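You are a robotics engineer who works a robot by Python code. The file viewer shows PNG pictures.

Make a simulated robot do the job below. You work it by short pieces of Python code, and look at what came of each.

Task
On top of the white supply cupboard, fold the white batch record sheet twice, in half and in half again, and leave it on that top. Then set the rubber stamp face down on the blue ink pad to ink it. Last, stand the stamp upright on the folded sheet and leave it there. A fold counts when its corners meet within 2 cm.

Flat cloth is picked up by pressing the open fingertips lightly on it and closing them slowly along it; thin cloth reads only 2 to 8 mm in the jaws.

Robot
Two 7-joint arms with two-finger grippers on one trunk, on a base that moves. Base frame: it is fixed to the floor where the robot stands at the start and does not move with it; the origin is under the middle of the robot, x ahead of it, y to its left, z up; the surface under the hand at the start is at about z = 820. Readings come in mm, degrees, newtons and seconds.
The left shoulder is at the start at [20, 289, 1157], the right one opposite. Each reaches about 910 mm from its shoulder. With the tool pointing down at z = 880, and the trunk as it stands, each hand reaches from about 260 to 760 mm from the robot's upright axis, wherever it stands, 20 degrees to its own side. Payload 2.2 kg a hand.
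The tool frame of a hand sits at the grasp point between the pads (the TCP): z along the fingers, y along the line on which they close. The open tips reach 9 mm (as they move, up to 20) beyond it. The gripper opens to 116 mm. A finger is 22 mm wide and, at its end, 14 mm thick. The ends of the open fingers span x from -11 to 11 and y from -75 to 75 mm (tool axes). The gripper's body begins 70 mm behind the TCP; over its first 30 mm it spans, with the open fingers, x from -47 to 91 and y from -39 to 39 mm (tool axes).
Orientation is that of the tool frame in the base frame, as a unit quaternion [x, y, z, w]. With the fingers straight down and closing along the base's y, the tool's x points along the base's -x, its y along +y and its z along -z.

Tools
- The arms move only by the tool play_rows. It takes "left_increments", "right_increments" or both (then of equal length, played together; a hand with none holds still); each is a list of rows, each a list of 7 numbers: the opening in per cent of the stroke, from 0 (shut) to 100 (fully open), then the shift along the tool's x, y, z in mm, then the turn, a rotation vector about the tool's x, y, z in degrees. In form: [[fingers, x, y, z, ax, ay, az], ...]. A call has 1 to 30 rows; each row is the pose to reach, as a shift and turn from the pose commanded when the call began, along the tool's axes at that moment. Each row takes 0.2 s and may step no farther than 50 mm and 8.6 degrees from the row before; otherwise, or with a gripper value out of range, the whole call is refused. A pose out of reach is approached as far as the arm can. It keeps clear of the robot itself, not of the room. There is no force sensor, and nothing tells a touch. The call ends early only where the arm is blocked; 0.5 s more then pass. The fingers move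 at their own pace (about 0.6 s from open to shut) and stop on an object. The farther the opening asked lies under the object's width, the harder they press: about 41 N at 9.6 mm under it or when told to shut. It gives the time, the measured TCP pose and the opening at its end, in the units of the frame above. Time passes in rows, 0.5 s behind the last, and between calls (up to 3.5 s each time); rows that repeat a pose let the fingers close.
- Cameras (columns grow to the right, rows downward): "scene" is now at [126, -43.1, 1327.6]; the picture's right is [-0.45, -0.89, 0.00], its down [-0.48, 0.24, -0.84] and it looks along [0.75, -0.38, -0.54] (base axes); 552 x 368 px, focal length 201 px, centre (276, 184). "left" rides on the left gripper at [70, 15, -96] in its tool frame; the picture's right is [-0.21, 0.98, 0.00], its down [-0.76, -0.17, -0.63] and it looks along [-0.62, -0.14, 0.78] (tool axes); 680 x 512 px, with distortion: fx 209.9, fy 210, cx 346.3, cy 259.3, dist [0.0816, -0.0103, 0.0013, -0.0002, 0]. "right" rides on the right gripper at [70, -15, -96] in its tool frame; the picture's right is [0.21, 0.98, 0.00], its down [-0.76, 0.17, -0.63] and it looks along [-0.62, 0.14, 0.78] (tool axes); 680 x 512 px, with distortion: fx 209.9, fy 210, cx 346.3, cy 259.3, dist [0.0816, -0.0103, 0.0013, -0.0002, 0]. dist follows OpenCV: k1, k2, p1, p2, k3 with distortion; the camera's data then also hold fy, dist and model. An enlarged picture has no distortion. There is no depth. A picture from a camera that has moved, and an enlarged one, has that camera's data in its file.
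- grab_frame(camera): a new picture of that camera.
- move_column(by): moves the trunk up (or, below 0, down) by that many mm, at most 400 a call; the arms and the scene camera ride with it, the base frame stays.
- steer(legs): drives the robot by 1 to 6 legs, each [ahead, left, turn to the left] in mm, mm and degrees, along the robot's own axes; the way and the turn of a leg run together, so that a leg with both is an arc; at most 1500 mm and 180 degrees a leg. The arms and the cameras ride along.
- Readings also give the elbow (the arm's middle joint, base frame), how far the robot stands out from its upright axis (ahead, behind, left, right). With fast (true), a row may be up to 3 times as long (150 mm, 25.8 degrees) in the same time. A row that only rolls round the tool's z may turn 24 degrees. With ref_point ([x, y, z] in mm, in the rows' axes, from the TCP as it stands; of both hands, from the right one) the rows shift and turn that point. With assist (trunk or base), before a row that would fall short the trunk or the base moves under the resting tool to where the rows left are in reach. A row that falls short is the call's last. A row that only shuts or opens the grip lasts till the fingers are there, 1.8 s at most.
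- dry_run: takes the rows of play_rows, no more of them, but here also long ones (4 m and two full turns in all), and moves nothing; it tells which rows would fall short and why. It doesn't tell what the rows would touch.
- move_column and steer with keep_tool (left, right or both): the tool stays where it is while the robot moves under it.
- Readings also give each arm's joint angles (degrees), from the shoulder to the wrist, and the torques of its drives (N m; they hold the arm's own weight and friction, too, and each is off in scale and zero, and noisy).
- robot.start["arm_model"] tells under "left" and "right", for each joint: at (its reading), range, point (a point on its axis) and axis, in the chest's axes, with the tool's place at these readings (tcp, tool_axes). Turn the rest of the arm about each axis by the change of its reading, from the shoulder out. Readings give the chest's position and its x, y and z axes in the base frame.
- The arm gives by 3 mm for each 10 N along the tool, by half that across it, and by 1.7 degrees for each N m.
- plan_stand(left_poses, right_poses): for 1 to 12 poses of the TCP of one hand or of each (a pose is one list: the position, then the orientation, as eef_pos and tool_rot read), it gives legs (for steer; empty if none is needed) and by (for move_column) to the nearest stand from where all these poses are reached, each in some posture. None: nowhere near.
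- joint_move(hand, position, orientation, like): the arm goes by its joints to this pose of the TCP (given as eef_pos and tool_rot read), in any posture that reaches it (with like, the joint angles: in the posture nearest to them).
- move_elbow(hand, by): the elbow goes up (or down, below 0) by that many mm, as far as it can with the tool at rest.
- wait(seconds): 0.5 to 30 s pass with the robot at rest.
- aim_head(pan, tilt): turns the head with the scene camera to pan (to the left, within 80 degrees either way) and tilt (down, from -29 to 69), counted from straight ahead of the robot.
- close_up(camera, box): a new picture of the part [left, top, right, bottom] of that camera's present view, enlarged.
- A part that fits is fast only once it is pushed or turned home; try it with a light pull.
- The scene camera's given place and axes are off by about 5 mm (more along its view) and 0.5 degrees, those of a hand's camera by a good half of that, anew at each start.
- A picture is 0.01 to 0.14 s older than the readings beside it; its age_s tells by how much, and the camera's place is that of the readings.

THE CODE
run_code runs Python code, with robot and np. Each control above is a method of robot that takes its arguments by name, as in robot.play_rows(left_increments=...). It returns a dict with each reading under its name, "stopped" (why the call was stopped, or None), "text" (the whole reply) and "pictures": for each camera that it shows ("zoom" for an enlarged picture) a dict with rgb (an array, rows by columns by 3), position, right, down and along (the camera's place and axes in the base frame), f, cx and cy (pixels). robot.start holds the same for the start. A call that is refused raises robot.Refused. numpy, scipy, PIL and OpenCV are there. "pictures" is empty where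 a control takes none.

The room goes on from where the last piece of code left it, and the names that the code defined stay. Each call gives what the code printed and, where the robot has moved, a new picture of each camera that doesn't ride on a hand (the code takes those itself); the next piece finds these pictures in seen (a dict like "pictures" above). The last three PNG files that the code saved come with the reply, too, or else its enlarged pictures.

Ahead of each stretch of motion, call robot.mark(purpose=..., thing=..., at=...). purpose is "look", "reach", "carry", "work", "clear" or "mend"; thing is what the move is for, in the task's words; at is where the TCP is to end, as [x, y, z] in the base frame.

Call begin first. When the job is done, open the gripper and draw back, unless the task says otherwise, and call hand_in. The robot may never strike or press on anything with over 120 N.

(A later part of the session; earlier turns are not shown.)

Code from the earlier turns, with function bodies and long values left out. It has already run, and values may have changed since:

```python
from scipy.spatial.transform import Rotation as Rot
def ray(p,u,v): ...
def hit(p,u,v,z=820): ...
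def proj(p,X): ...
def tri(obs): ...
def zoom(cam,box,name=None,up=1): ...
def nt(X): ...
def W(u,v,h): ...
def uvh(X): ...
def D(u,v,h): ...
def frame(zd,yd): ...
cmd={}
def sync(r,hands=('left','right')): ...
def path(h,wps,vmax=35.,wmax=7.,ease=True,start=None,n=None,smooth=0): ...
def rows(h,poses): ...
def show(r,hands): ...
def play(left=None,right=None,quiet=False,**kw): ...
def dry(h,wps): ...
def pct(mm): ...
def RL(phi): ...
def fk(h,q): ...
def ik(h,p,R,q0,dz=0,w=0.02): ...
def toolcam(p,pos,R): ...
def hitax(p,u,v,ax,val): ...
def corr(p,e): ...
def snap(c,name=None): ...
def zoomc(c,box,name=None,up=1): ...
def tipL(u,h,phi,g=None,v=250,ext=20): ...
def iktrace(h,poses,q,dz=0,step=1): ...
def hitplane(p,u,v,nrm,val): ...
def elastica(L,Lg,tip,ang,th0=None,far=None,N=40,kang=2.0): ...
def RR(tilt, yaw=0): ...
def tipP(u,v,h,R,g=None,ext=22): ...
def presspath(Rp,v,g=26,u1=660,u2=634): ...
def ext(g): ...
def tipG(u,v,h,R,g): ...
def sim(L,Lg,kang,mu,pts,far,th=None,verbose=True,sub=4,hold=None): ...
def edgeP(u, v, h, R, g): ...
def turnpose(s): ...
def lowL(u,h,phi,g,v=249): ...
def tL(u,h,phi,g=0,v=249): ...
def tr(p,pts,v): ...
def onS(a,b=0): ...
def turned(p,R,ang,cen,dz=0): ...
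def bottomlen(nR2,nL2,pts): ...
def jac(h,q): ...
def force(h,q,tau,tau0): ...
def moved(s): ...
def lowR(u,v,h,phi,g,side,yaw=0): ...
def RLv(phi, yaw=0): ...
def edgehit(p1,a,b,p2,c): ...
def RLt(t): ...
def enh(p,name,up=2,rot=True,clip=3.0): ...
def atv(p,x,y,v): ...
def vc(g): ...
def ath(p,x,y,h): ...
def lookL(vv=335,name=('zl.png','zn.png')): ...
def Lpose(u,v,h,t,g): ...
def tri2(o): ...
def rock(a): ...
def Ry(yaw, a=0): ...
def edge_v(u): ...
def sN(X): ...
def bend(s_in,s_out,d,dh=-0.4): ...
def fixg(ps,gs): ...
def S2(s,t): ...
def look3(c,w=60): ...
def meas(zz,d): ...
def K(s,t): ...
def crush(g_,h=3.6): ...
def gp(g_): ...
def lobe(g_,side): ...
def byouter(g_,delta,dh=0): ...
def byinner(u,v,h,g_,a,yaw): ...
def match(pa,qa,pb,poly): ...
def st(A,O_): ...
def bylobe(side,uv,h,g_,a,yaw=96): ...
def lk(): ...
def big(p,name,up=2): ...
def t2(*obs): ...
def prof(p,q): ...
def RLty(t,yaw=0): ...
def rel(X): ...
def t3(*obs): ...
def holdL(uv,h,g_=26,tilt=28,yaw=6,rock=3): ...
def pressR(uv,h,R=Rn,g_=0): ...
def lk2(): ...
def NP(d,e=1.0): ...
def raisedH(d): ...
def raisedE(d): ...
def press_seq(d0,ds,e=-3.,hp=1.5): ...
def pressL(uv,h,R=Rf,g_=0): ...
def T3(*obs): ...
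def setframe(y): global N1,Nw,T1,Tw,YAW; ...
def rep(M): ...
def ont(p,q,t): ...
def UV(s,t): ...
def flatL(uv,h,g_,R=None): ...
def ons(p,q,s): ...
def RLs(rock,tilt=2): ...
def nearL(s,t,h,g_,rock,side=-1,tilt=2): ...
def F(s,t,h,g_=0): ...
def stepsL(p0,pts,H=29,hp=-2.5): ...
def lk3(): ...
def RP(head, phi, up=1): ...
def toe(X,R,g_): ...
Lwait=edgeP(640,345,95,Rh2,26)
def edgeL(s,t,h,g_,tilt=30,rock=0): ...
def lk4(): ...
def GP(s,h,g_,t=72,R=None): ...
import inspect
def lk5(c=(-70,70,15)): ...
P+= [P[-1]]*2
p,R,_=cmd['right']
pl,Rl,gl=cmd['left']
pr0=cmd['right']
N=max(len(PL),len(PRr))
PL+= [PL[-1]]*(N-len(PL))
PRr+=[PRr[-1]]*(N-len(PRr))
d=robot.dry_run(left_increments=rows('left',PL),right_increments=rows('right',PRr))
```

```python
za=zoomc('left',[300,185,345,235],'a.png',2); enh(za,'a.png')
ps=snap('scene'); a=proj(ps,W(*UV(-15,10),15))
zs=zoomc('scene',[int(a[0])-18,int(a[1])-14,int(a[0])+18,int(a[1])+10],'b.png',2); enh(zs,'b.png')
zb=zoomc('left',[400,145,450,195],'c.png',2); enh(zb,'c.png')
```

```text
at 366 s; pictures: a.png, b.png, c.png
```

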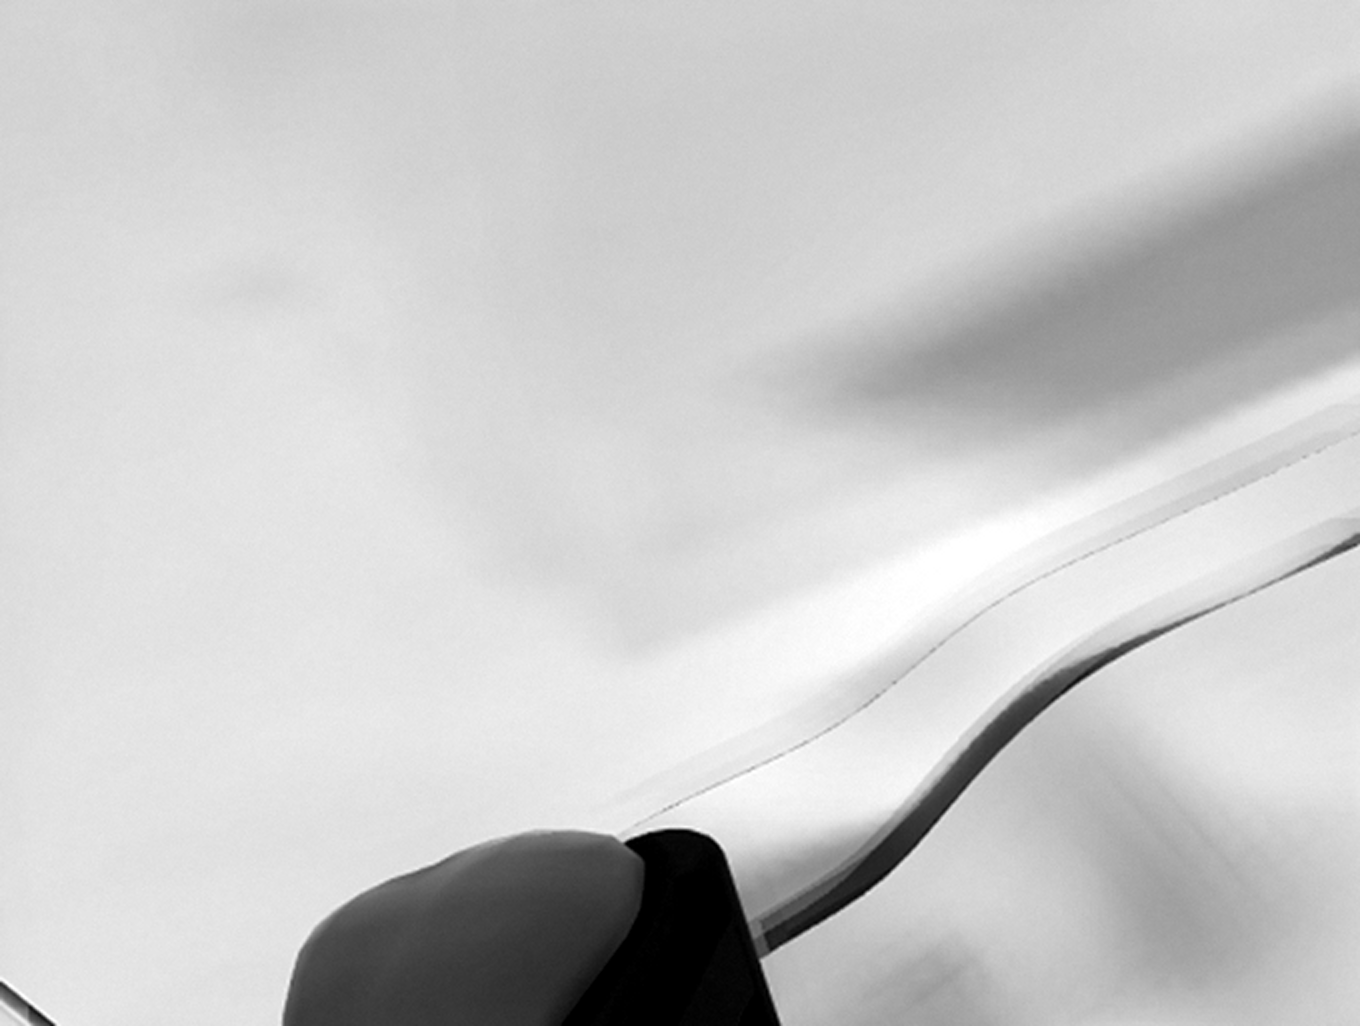

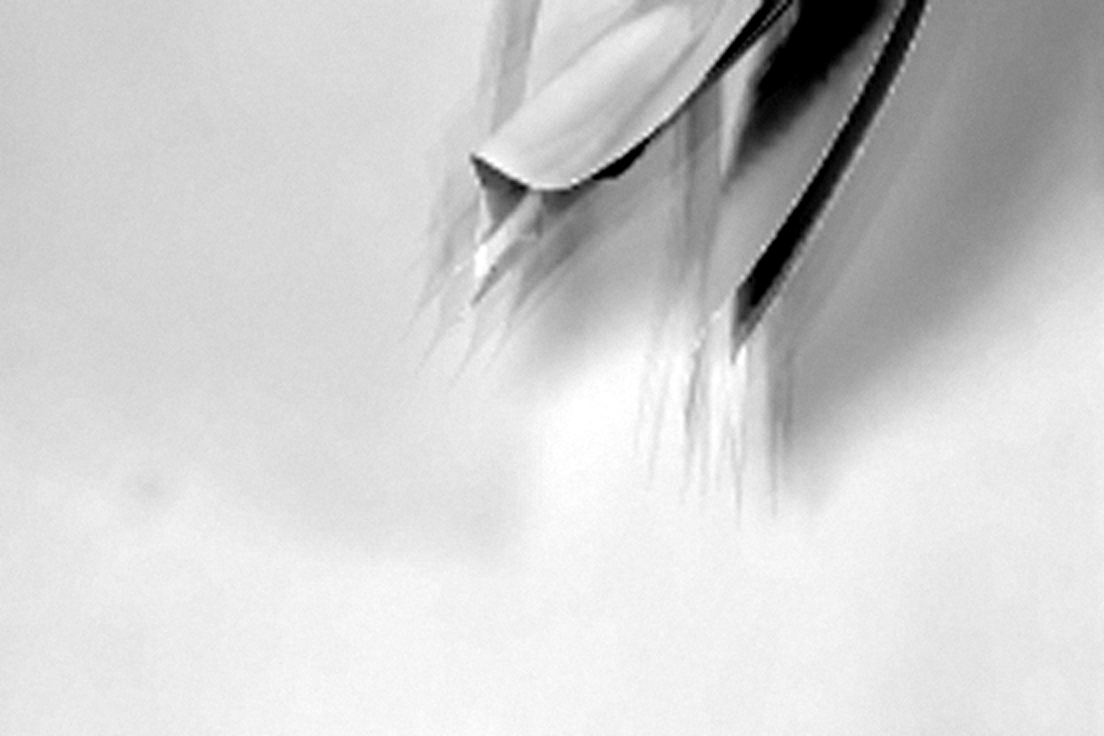

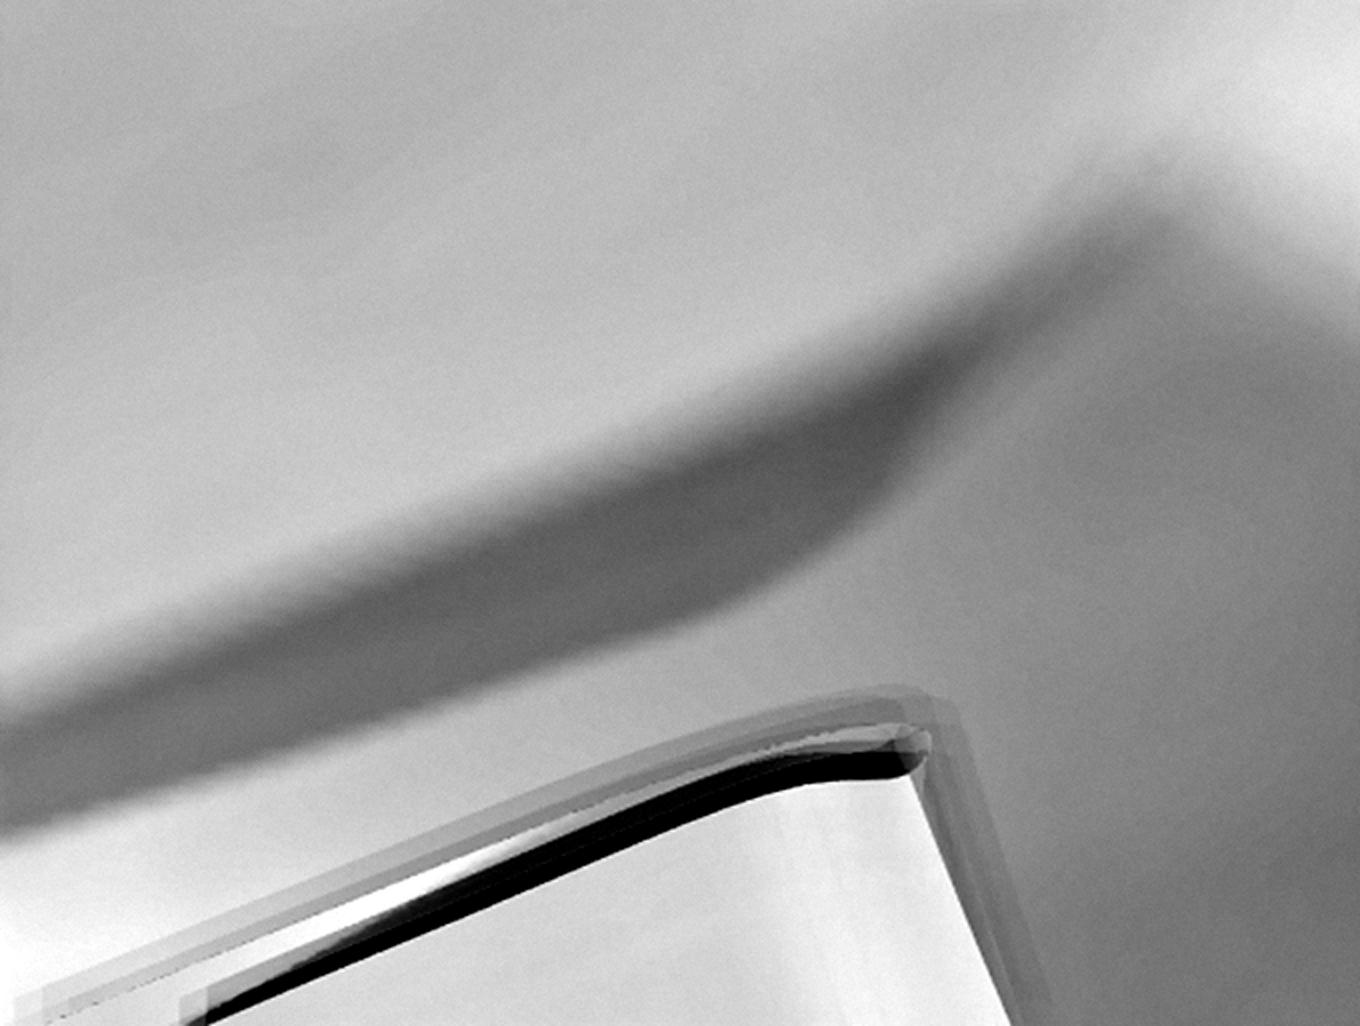

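```python
zs,zr=lk5((-50,70,35))
za=zoomc('left',[200,150,480,380],'a.png',2)
```

```text
at 371 s; pictures: b.png, c.png, a.png
```

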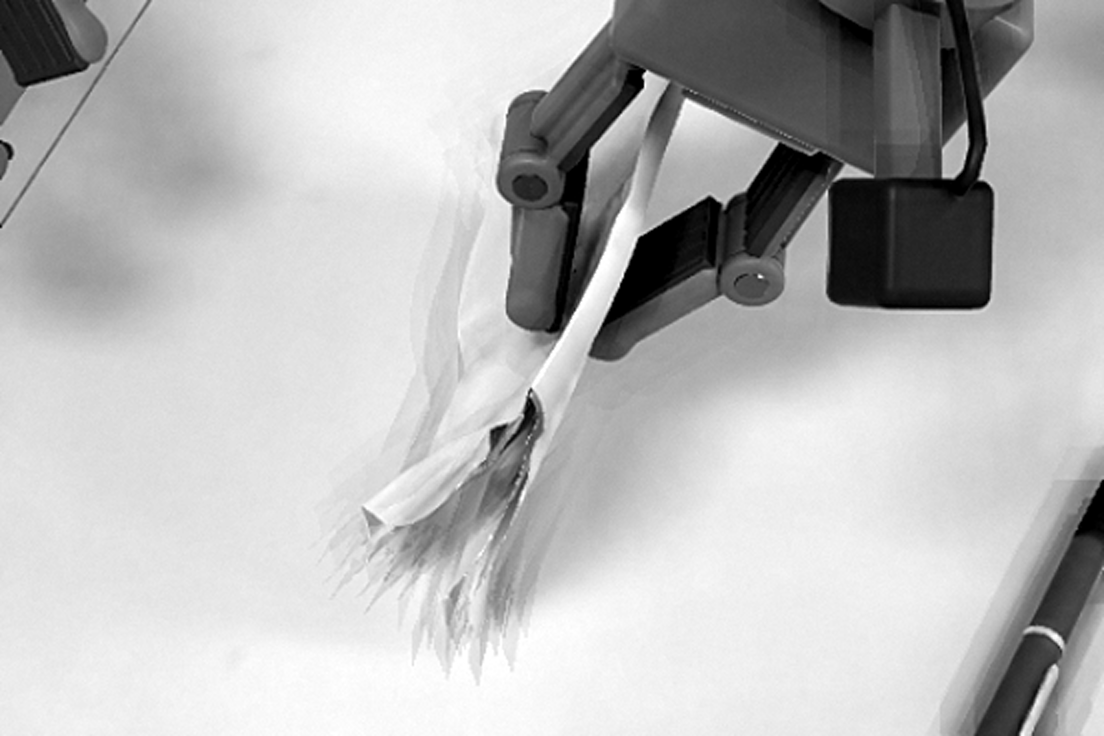

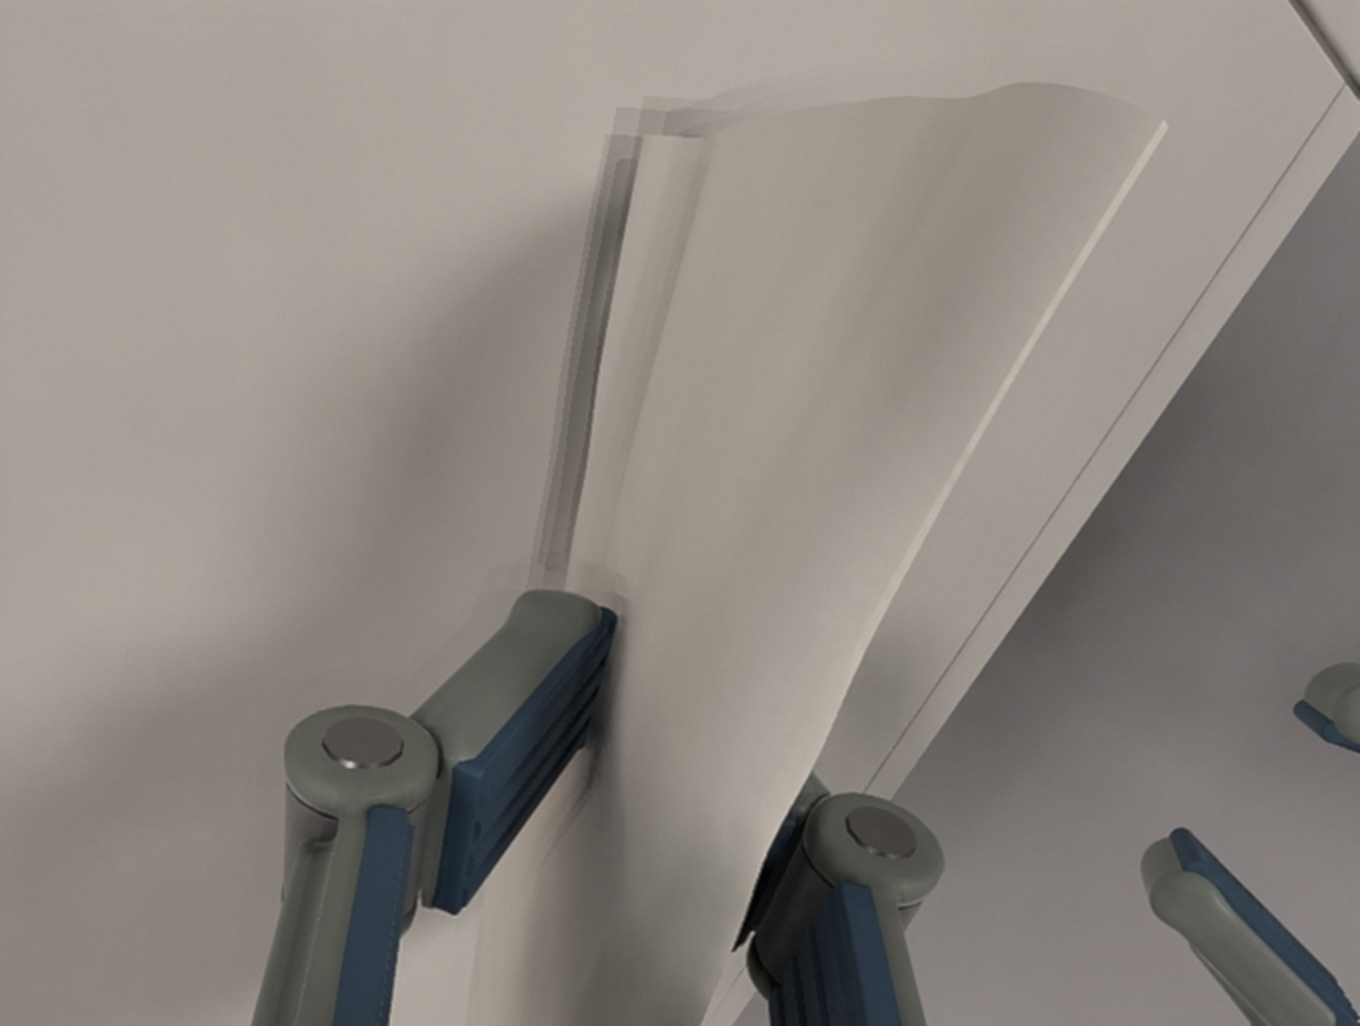

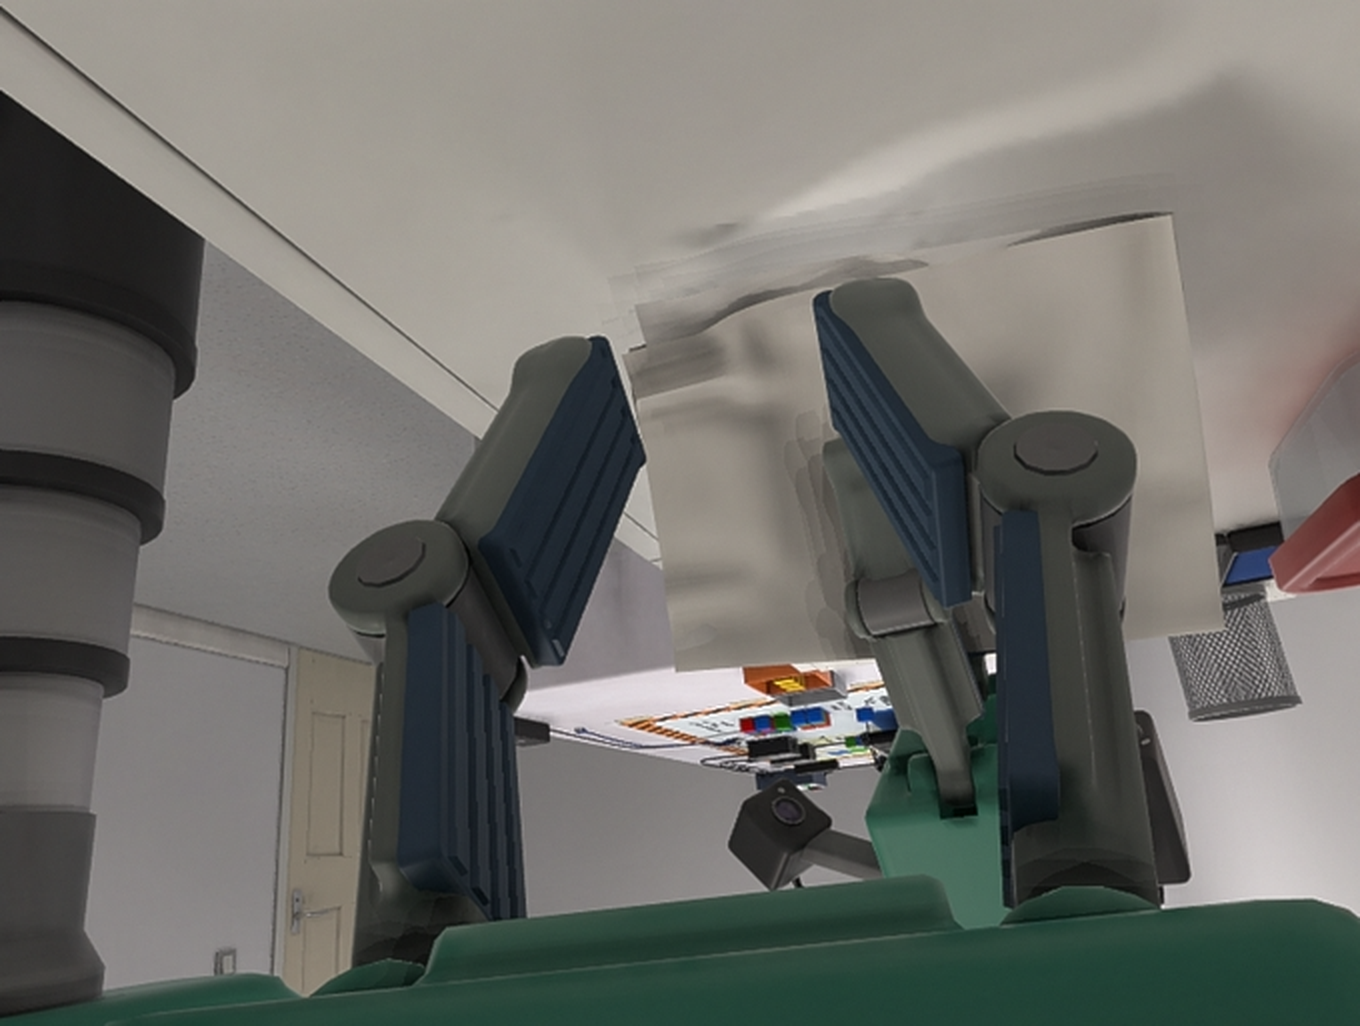

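```python
Xv=W(636,203,85)
A=path('right',[toe(Xv,RP(98,90),0)],n=4,ease=False)
p0,R0v,_=A[-1]
ang=np.cumsum([13,22,23,23,23,23,22,13])
B=[(p0,Rot.from_rotvec([0,0,np.radians(a)])*R0v,0) for a in ang]
print('check',np.degrees((B[-1][1].inv()*RP(80,90,-1)).magnitude()))
Rq=RP(80,40,-1)
C=path('right',[toe(W(646,258,60),Rq,0)],start=B[-1],n=7,ease=False)
Dn=path('right',[toe(W(639,219,27),Rq,0)],start=C[-1],n=5,smooth=0)
pe=Dn[-1][0]
P=A+B+C+Dn+[(pe,Rq,22)]
d=robot.dry_run(right_increments=rows('right',P)); print(len(P),d['text'][:400])
if 'every row is in reach' in d['text']:
    robot.mark(purpose='mend',thing='batch record sheet',at=[float(x) for x in pe])
    try: r=play(right=P)
    except robot.Refused as e:
        print('refused',e); r=play(right=P,fast=True)
ps=snap('scene'); a=proj(ps,W(639,210,20))
zs=zoomc('scene',[int(a[0])-42,int(a[1])-28,int(a[0])+42,int(a[1])+28],'b.png',2); enh(zs,'b.png')
zr=zoomc('right',[220,80,470,330],'c.png',2)
za=zoomc('left',[200,120,480,350],'a.png',2)
```

```text
check 1.1747757608534518e-14
25 every row is in reach
right uvh [635.9 204.8  39.6] err [-0.6  0.1  0.4] rot err 0.3 gap 24.0 elbow nt [ 527.5 -205.3 1142.8] q [90.0, 13.1, 63.1, 87.4, -83.3, -13.2, -96.7] tau [23.92, 0.99, 9.41, -0.25, -0.09, 1.23, 0.1]
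chest [130.0, 28.6, 1156.8] stopped None
at 381 s; pictures: scene, b.png, c.png, a.png
```

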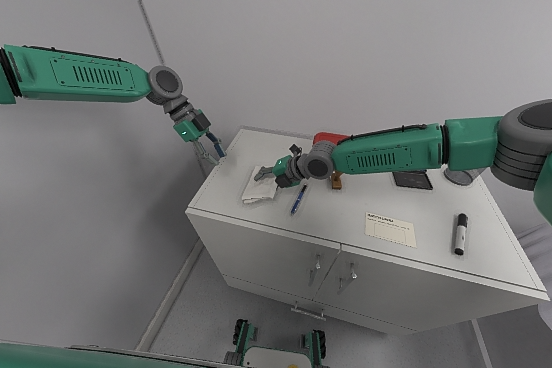

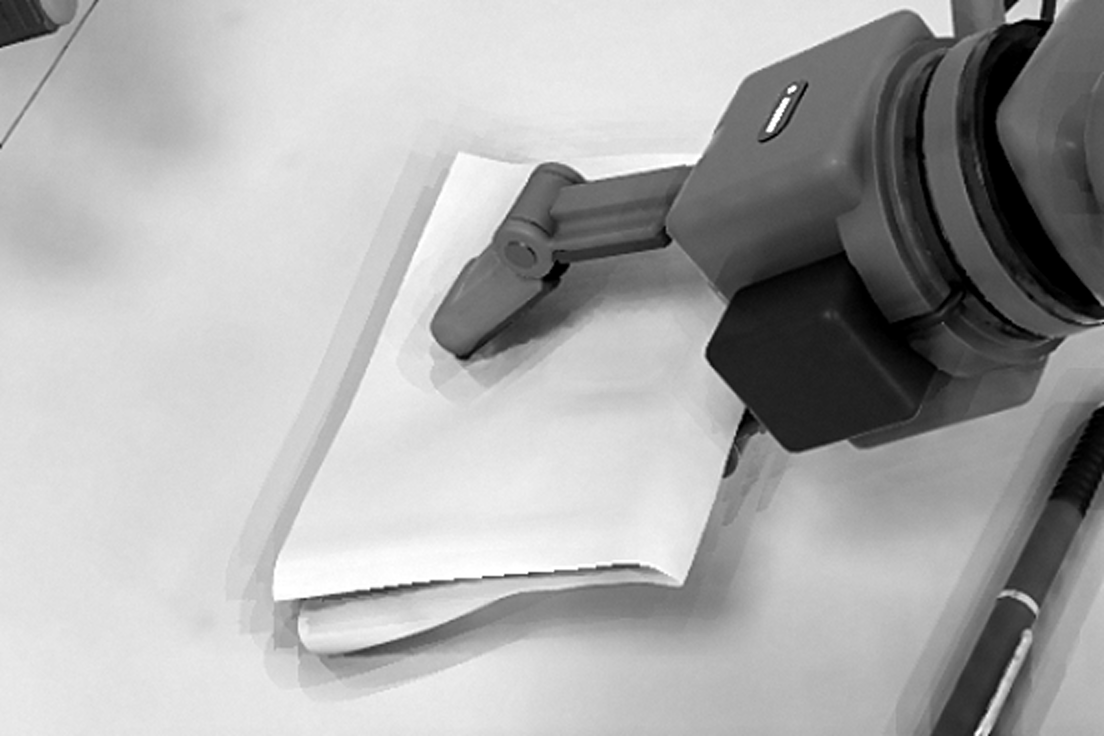

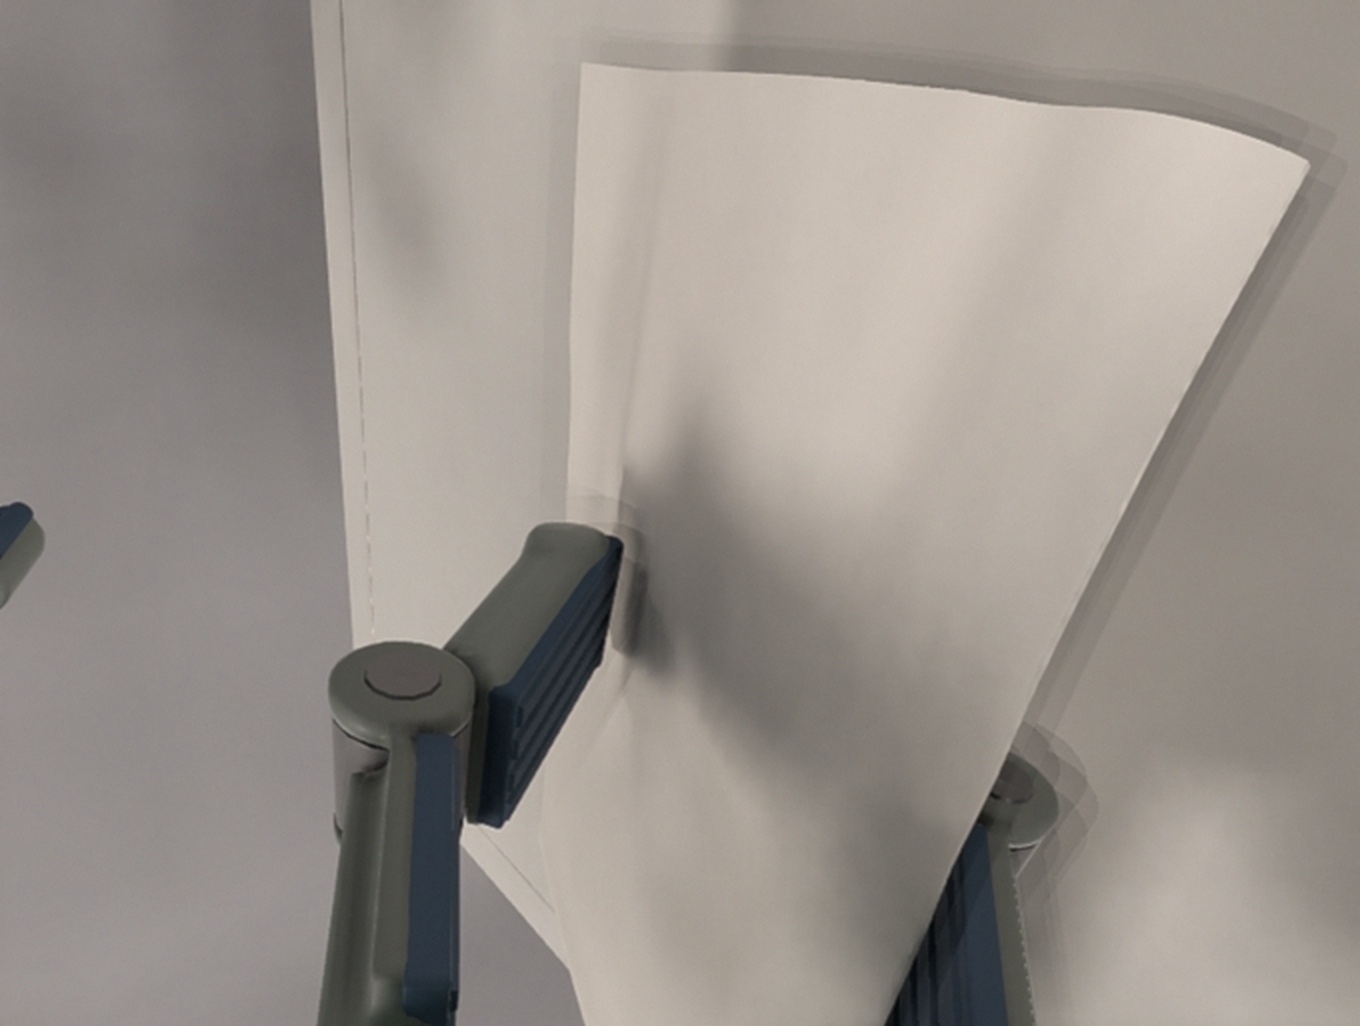

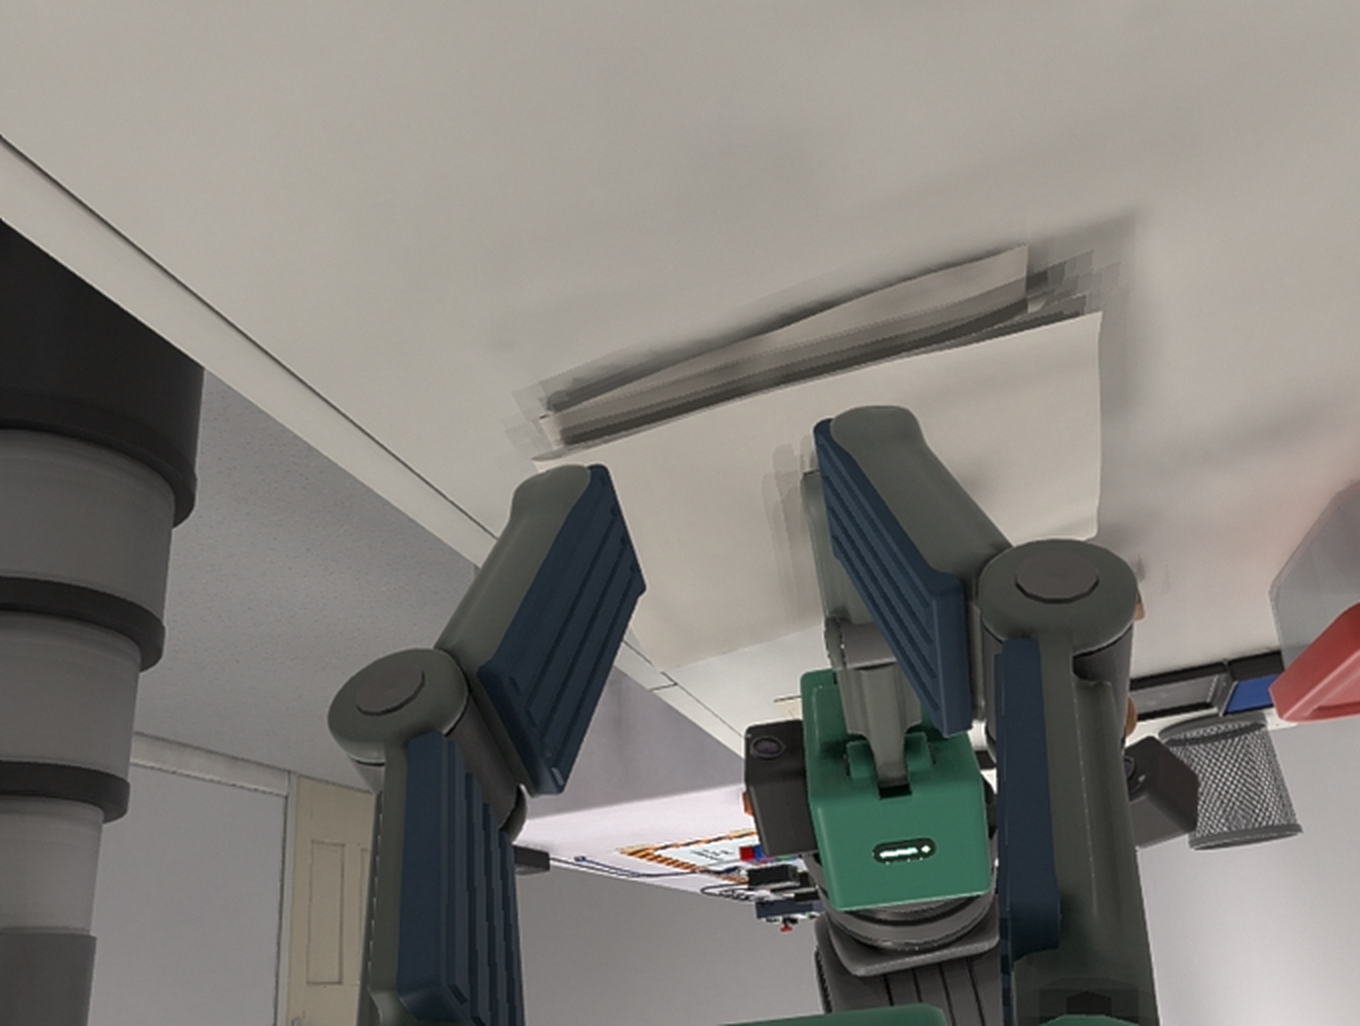

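```python
ps=snap('scene'); a=proj(ps,W(639,210,20))
zs=zoomc('scene',[int(a[0])-30,int(a[1])-20,int(a[0])+36,int(a[1])+24],'b.png',2); enh(zs,'b.png')
zr=zoomc('right',[220,80,470,330],'c.png',2)
za=zoomc('left',[290,160,445,280],'a.png',2); enh(za,'a.png')
```

```text
at 381 s; pictures: b.png, c.png, a.png
```

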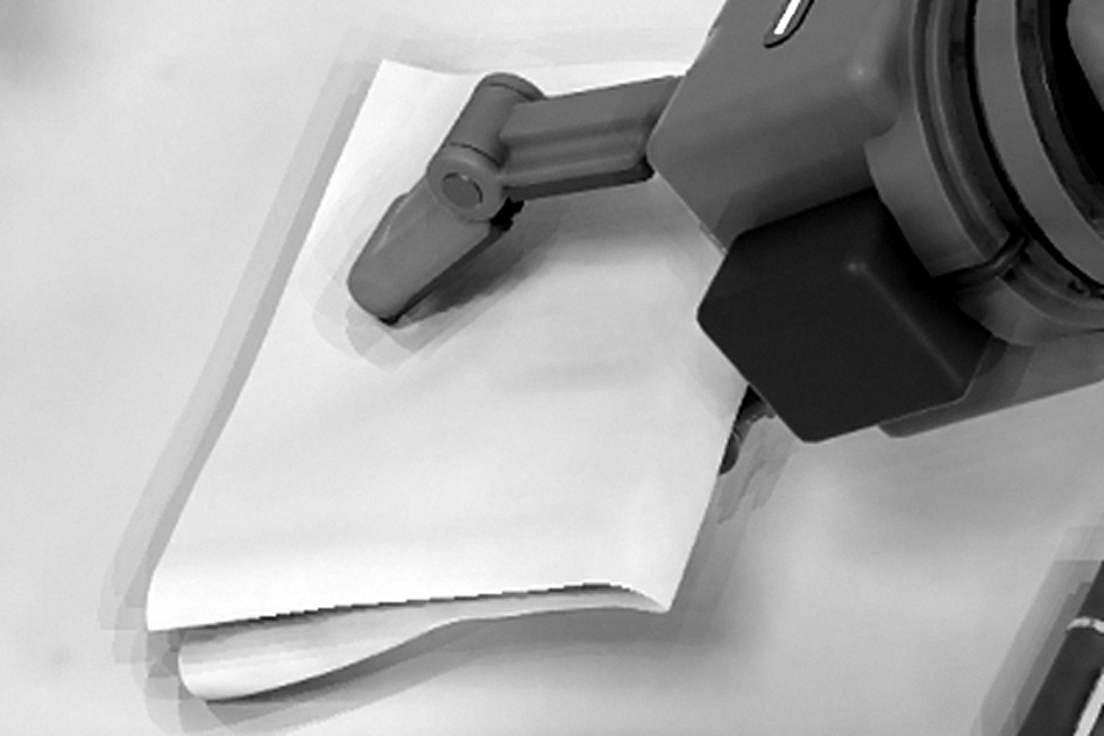

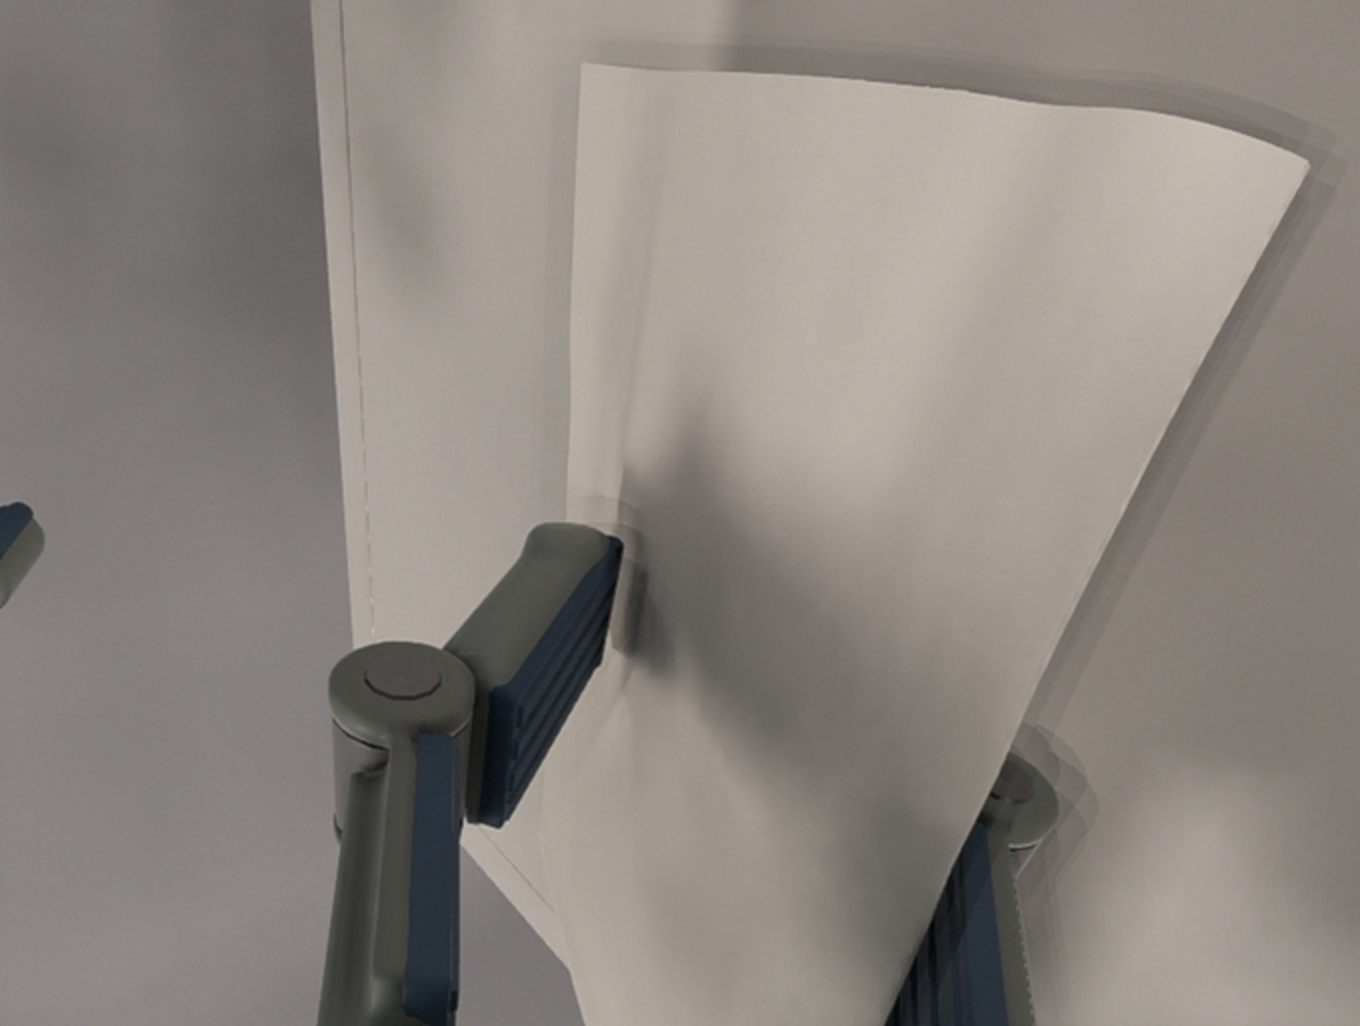

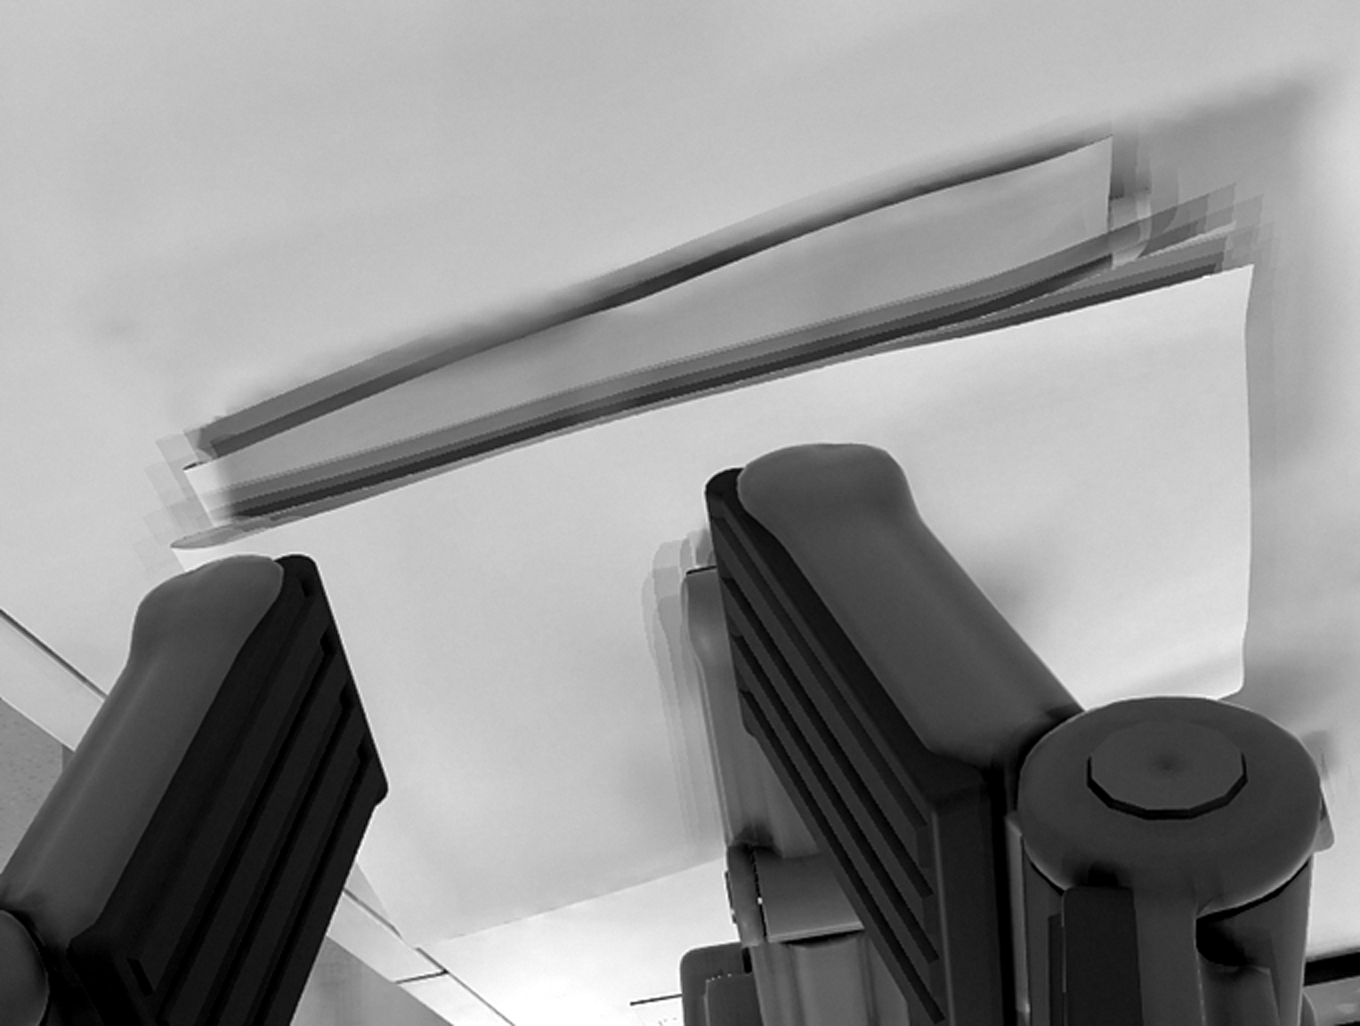

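```python
def pr_(name,*obs):
    X,e=T3(*obs); print(name,np.round(uvh(X),1),np.round(e,1)); return X
X1=pr_('top far corner',(zs,(382,60)),(zr,(582,64)),(za,(1253,265)))
X2=pr_('top near corner',(zs,(148,631)),(za,(172,546)))
X3=pr_('bottom near',(zs,(179,650)),(za,(185,466)))
X4=pr_('nose near',(zs,(669,611)),(za,(415,947)))
X5=pr_('nose far',(zr,(1310,162)),(za,(1242,690)))
for h in (3,6,9): print('bottom far at h',h,np.round(uvh(hit(za,1112/2,136/2,816+h)),1) if False else '')
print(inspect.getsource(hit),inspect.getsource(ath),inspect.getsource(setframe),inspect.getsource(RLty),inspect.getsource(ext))
```

```text
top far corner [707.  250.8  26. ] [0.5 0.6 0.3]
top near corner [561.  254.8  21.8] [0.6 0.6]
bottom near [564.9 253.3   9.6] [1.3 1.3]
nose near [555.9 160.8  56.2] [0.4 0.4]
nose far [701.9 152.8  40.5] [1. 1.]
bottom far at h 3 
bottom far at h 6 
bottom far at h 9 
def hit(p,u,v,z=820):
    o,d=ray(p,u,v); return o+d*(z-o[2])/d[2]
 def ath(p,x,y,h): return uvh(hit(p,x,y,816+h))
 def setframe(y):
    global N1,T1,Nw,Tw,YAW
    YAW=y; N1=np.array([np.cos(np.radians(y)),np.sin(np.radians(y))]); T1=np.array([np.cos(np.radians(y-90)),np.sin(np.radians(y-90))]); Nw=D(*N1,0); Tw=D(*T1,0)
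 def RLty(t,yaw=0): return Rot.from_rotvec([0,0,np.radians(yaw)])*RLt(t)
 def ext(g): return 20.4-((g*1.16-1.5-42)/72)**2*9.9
at 381 s; pictures: none, as the robot has not moved
```

```python
for h in (2,4,6,9): print('bottom far at h',h,np.round(ath(za,1112/2,136/2,h),1),' mid',np.round(ath(za,640/2,300/2,h),1))
for h in (6,10,14,18): print('2nd layer far at h',h,np.round(ath(za,1112/2,262/2,h),1))
O=np.array([561.,254.8]); O3=W(561,254.8,0); setframe(88.4)
for tilt in (30,40,48):
    tgt=edgeL(-16,72,7,85,tilt)
    up=edgeL(-8,72,45,85,tilt)
    PL=path('left',[up,tgt],vmax=30,smooth=1)
    d=robot.dry_run(left_increments=rows('left',PL)); print(tilt,len(PL),np.round(uvh(tgt[0]),1),d['text'][:300])
    try: iktrace('left',PL)
    except Exception as e: print(e)
```

```text
bottom far at h 2 [695.7 250.9   2. ]  mid [632.5 248.8   2. ]
bottom far at h 4 [695.4 253.5   4. ]  mid [633.  251.4   4. ]
bottom far at h 6 [695.1 256.1   6. ]  mid [633.5 254.    6. ]
bottom far at h 9 [694.7 260.    9. ]  mid [634.3 257.9   9. ]
2nd layer far at h 6 [693.7 230.4   6. ]
2nd layer far at h 10 [693.2 236.2  10. ]
2nd layer far at h 14 [692.6 242.1  14. ]
2nd layer far at h 18 [692.1 247.9  18. ]
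30 7 [633.3 236.1  25.1] every row is in reach
iktrace() missing 1 required positional argument: 'q'
40 7 [633.4 239.3  25.3] every row is in reach
iktrace() missing 1 required positional argument: 'q'
48 7 [633.4 241.8  24.9] every row is in reach
iktrace() missing 1 required positional argument: 'q'
at 381 s; pictures: scene
```

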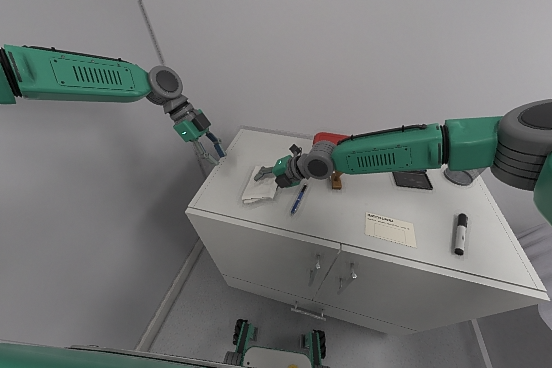

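```python
qL=np.array([106.7, 40.4, 56.2, 85.7, -42.9, -59.6, -79.8]); qR=np.array([90.0, 13.1, 63.1, 87.4, -83.3, -13.2, -96.7])
for tilt in (30,40,48):
    tgt=edgeL(-16,70,7,85,tilt)
    up=edgeL(-8,70,45,85,tilt)
    PL=path('left',[up,tgt],vmax=30,smooth=1)
    print(tilt); iktrace('left',PL,qL,step=3)
    p,R,_=tgt
    print('cam',np.round(uvh(p+R.apply([70,15,-96])),0),'x91',np.round(uvh(p+R.apply([91,0,-70])),0),'x-47',np.round(uvh(p+R.apply([-47,0,-70])),0),'box',np.round(uvh(p+R.apply([-80,0,-105])),0))
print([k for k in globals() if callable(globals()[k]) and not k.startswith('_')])
```

```text
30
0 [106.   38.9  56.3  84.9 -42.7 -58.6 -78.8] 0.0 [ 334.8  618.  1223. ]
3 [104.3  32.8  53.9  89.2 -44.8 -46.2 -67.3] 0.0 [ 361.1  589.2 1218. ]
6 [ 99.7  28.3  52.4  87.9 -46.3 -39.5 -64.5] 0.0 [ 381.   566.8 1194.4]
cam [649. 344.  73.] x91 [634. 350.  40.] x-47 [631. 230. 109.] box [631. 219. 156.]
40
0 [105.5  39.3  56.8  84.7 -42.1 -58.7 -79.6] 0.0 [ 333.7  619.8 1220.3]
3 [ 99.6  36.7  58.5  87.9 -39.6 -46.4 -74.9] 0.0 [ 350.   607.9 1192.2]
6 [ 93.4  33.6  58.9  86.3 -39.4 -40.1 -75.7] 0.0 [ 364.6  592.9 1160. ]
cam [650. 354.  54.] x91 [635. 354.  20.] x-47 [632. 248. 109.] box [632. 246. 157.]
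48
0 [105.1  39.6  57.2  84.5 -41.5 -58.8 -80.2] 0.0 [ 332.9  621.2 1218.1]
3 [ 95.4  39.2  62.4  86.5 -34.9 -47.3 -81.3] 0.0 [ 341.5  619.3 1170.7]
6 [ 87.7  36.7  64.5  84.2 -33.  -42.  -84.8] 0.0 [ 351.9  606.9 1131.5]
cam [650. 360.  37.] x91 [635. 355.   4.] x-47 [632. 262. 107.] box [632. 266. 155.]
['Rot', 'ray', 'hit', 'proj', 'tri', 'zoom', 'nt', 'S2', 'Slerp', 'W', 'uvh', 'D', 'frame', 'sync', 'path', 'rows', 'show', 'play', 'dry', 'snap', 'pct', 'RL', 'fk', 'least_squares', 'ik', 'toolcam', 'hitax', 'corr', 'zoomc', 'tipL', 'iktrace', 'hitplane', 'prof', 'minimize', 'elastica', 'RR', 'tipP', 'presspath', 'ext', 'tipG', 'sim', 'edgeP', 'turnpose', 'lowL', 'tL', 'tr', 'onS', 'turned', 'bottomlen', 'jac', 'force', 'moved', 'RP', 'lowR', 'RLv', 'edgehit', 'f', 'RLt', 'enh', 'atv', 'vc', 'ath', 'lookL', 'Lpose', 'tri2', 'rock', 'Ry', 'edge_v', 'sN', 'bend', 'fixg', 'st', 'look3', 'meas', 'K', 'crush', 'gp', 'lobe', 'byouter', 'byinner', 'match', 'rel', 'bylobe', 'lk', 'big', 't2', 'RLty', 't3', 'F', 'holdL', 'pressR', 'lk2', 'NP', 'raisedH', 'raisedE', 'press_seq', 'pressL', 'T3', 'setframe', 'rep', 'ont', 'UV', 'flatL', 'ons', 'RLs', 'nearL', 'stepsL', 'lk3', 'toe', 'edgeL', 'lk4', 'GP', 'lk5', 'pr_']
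at 381 s; pictures: none, as the robot has not moved
```

```python
tgt=edgeL(-17,71,8,75,35); up=edgeL(-13,71,42,75,35)
PL=path('left',[up],vmax=30,ease=False,n=5)
PL=path('left',[up,tgt],vmax=22,smooth=1)
print(len(PL),[np.round(uvh(p[0]),0).tolist() for p in PL])
d=robot.dry_run(left_increments=rows('left',PL)); print(d['text'][:200])
robot.mark(purpose='mend',thing='batch record sheet',at=[float(x) for x in tgt[0]])
r=play(left=PL)
def lk6():
    ps=snap('scene'); a=proj(ps,W(635,205,15))
    zs=zoomc('scene',[int(a[0])-33,int(a[1])-22,int(a[0])+33,int(a[1])+22],'b.png',2); enh(zs,'b.png')
    pl=snap('left'); P=np.array([proj(pl,W(*UV(s,t),h)) for s,t,h in [(12,-10,0),(12,160,0),(-10,-5,28),(0,155,28)]])
    za=zoomc('left',[max(0,int(P[:,0].min())-5),max(0,int(P[:,1].min())-8),min(679,int(P[:,0].max())+5),int(P[:,1].max())+15],'a.png',2)
    return zs,za
zs,za=lk6()
zr=zoomc('right',[220,80,470,330],'c.png',2)
```

```text
9 [[639.0, 336.0, 113.0], [638.0, 323.0, 106.0], [637.0, 305.0, 96.0], [636.0, 288.0, 87.0], [634.0, 270.0, 77.0], [633.0, 254.0, 66.0], [633.0, 243.0, 53.0], [632.0, 239.0, 38.0], [632.0, 238.0, 28.0]]
every row is in reach
left uvh [633.2 235.8  28.2] err [ 0.9 -2.1  0.1] rot err 0.1 gap 85.5 elbow nt [ 372.2  581.1 1182.1] q [97.6, 31.3, 55.4, 88.3, -43.1, -39.1, -69.3] tau [24.83, -0.34, 3.49, -0.83, 0.1, 0.37, -0.29]
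chest [129.6, 28.1, 1156.9] stopped None
at 383 s; pictures: scene, b.png, a.png, c.png
```

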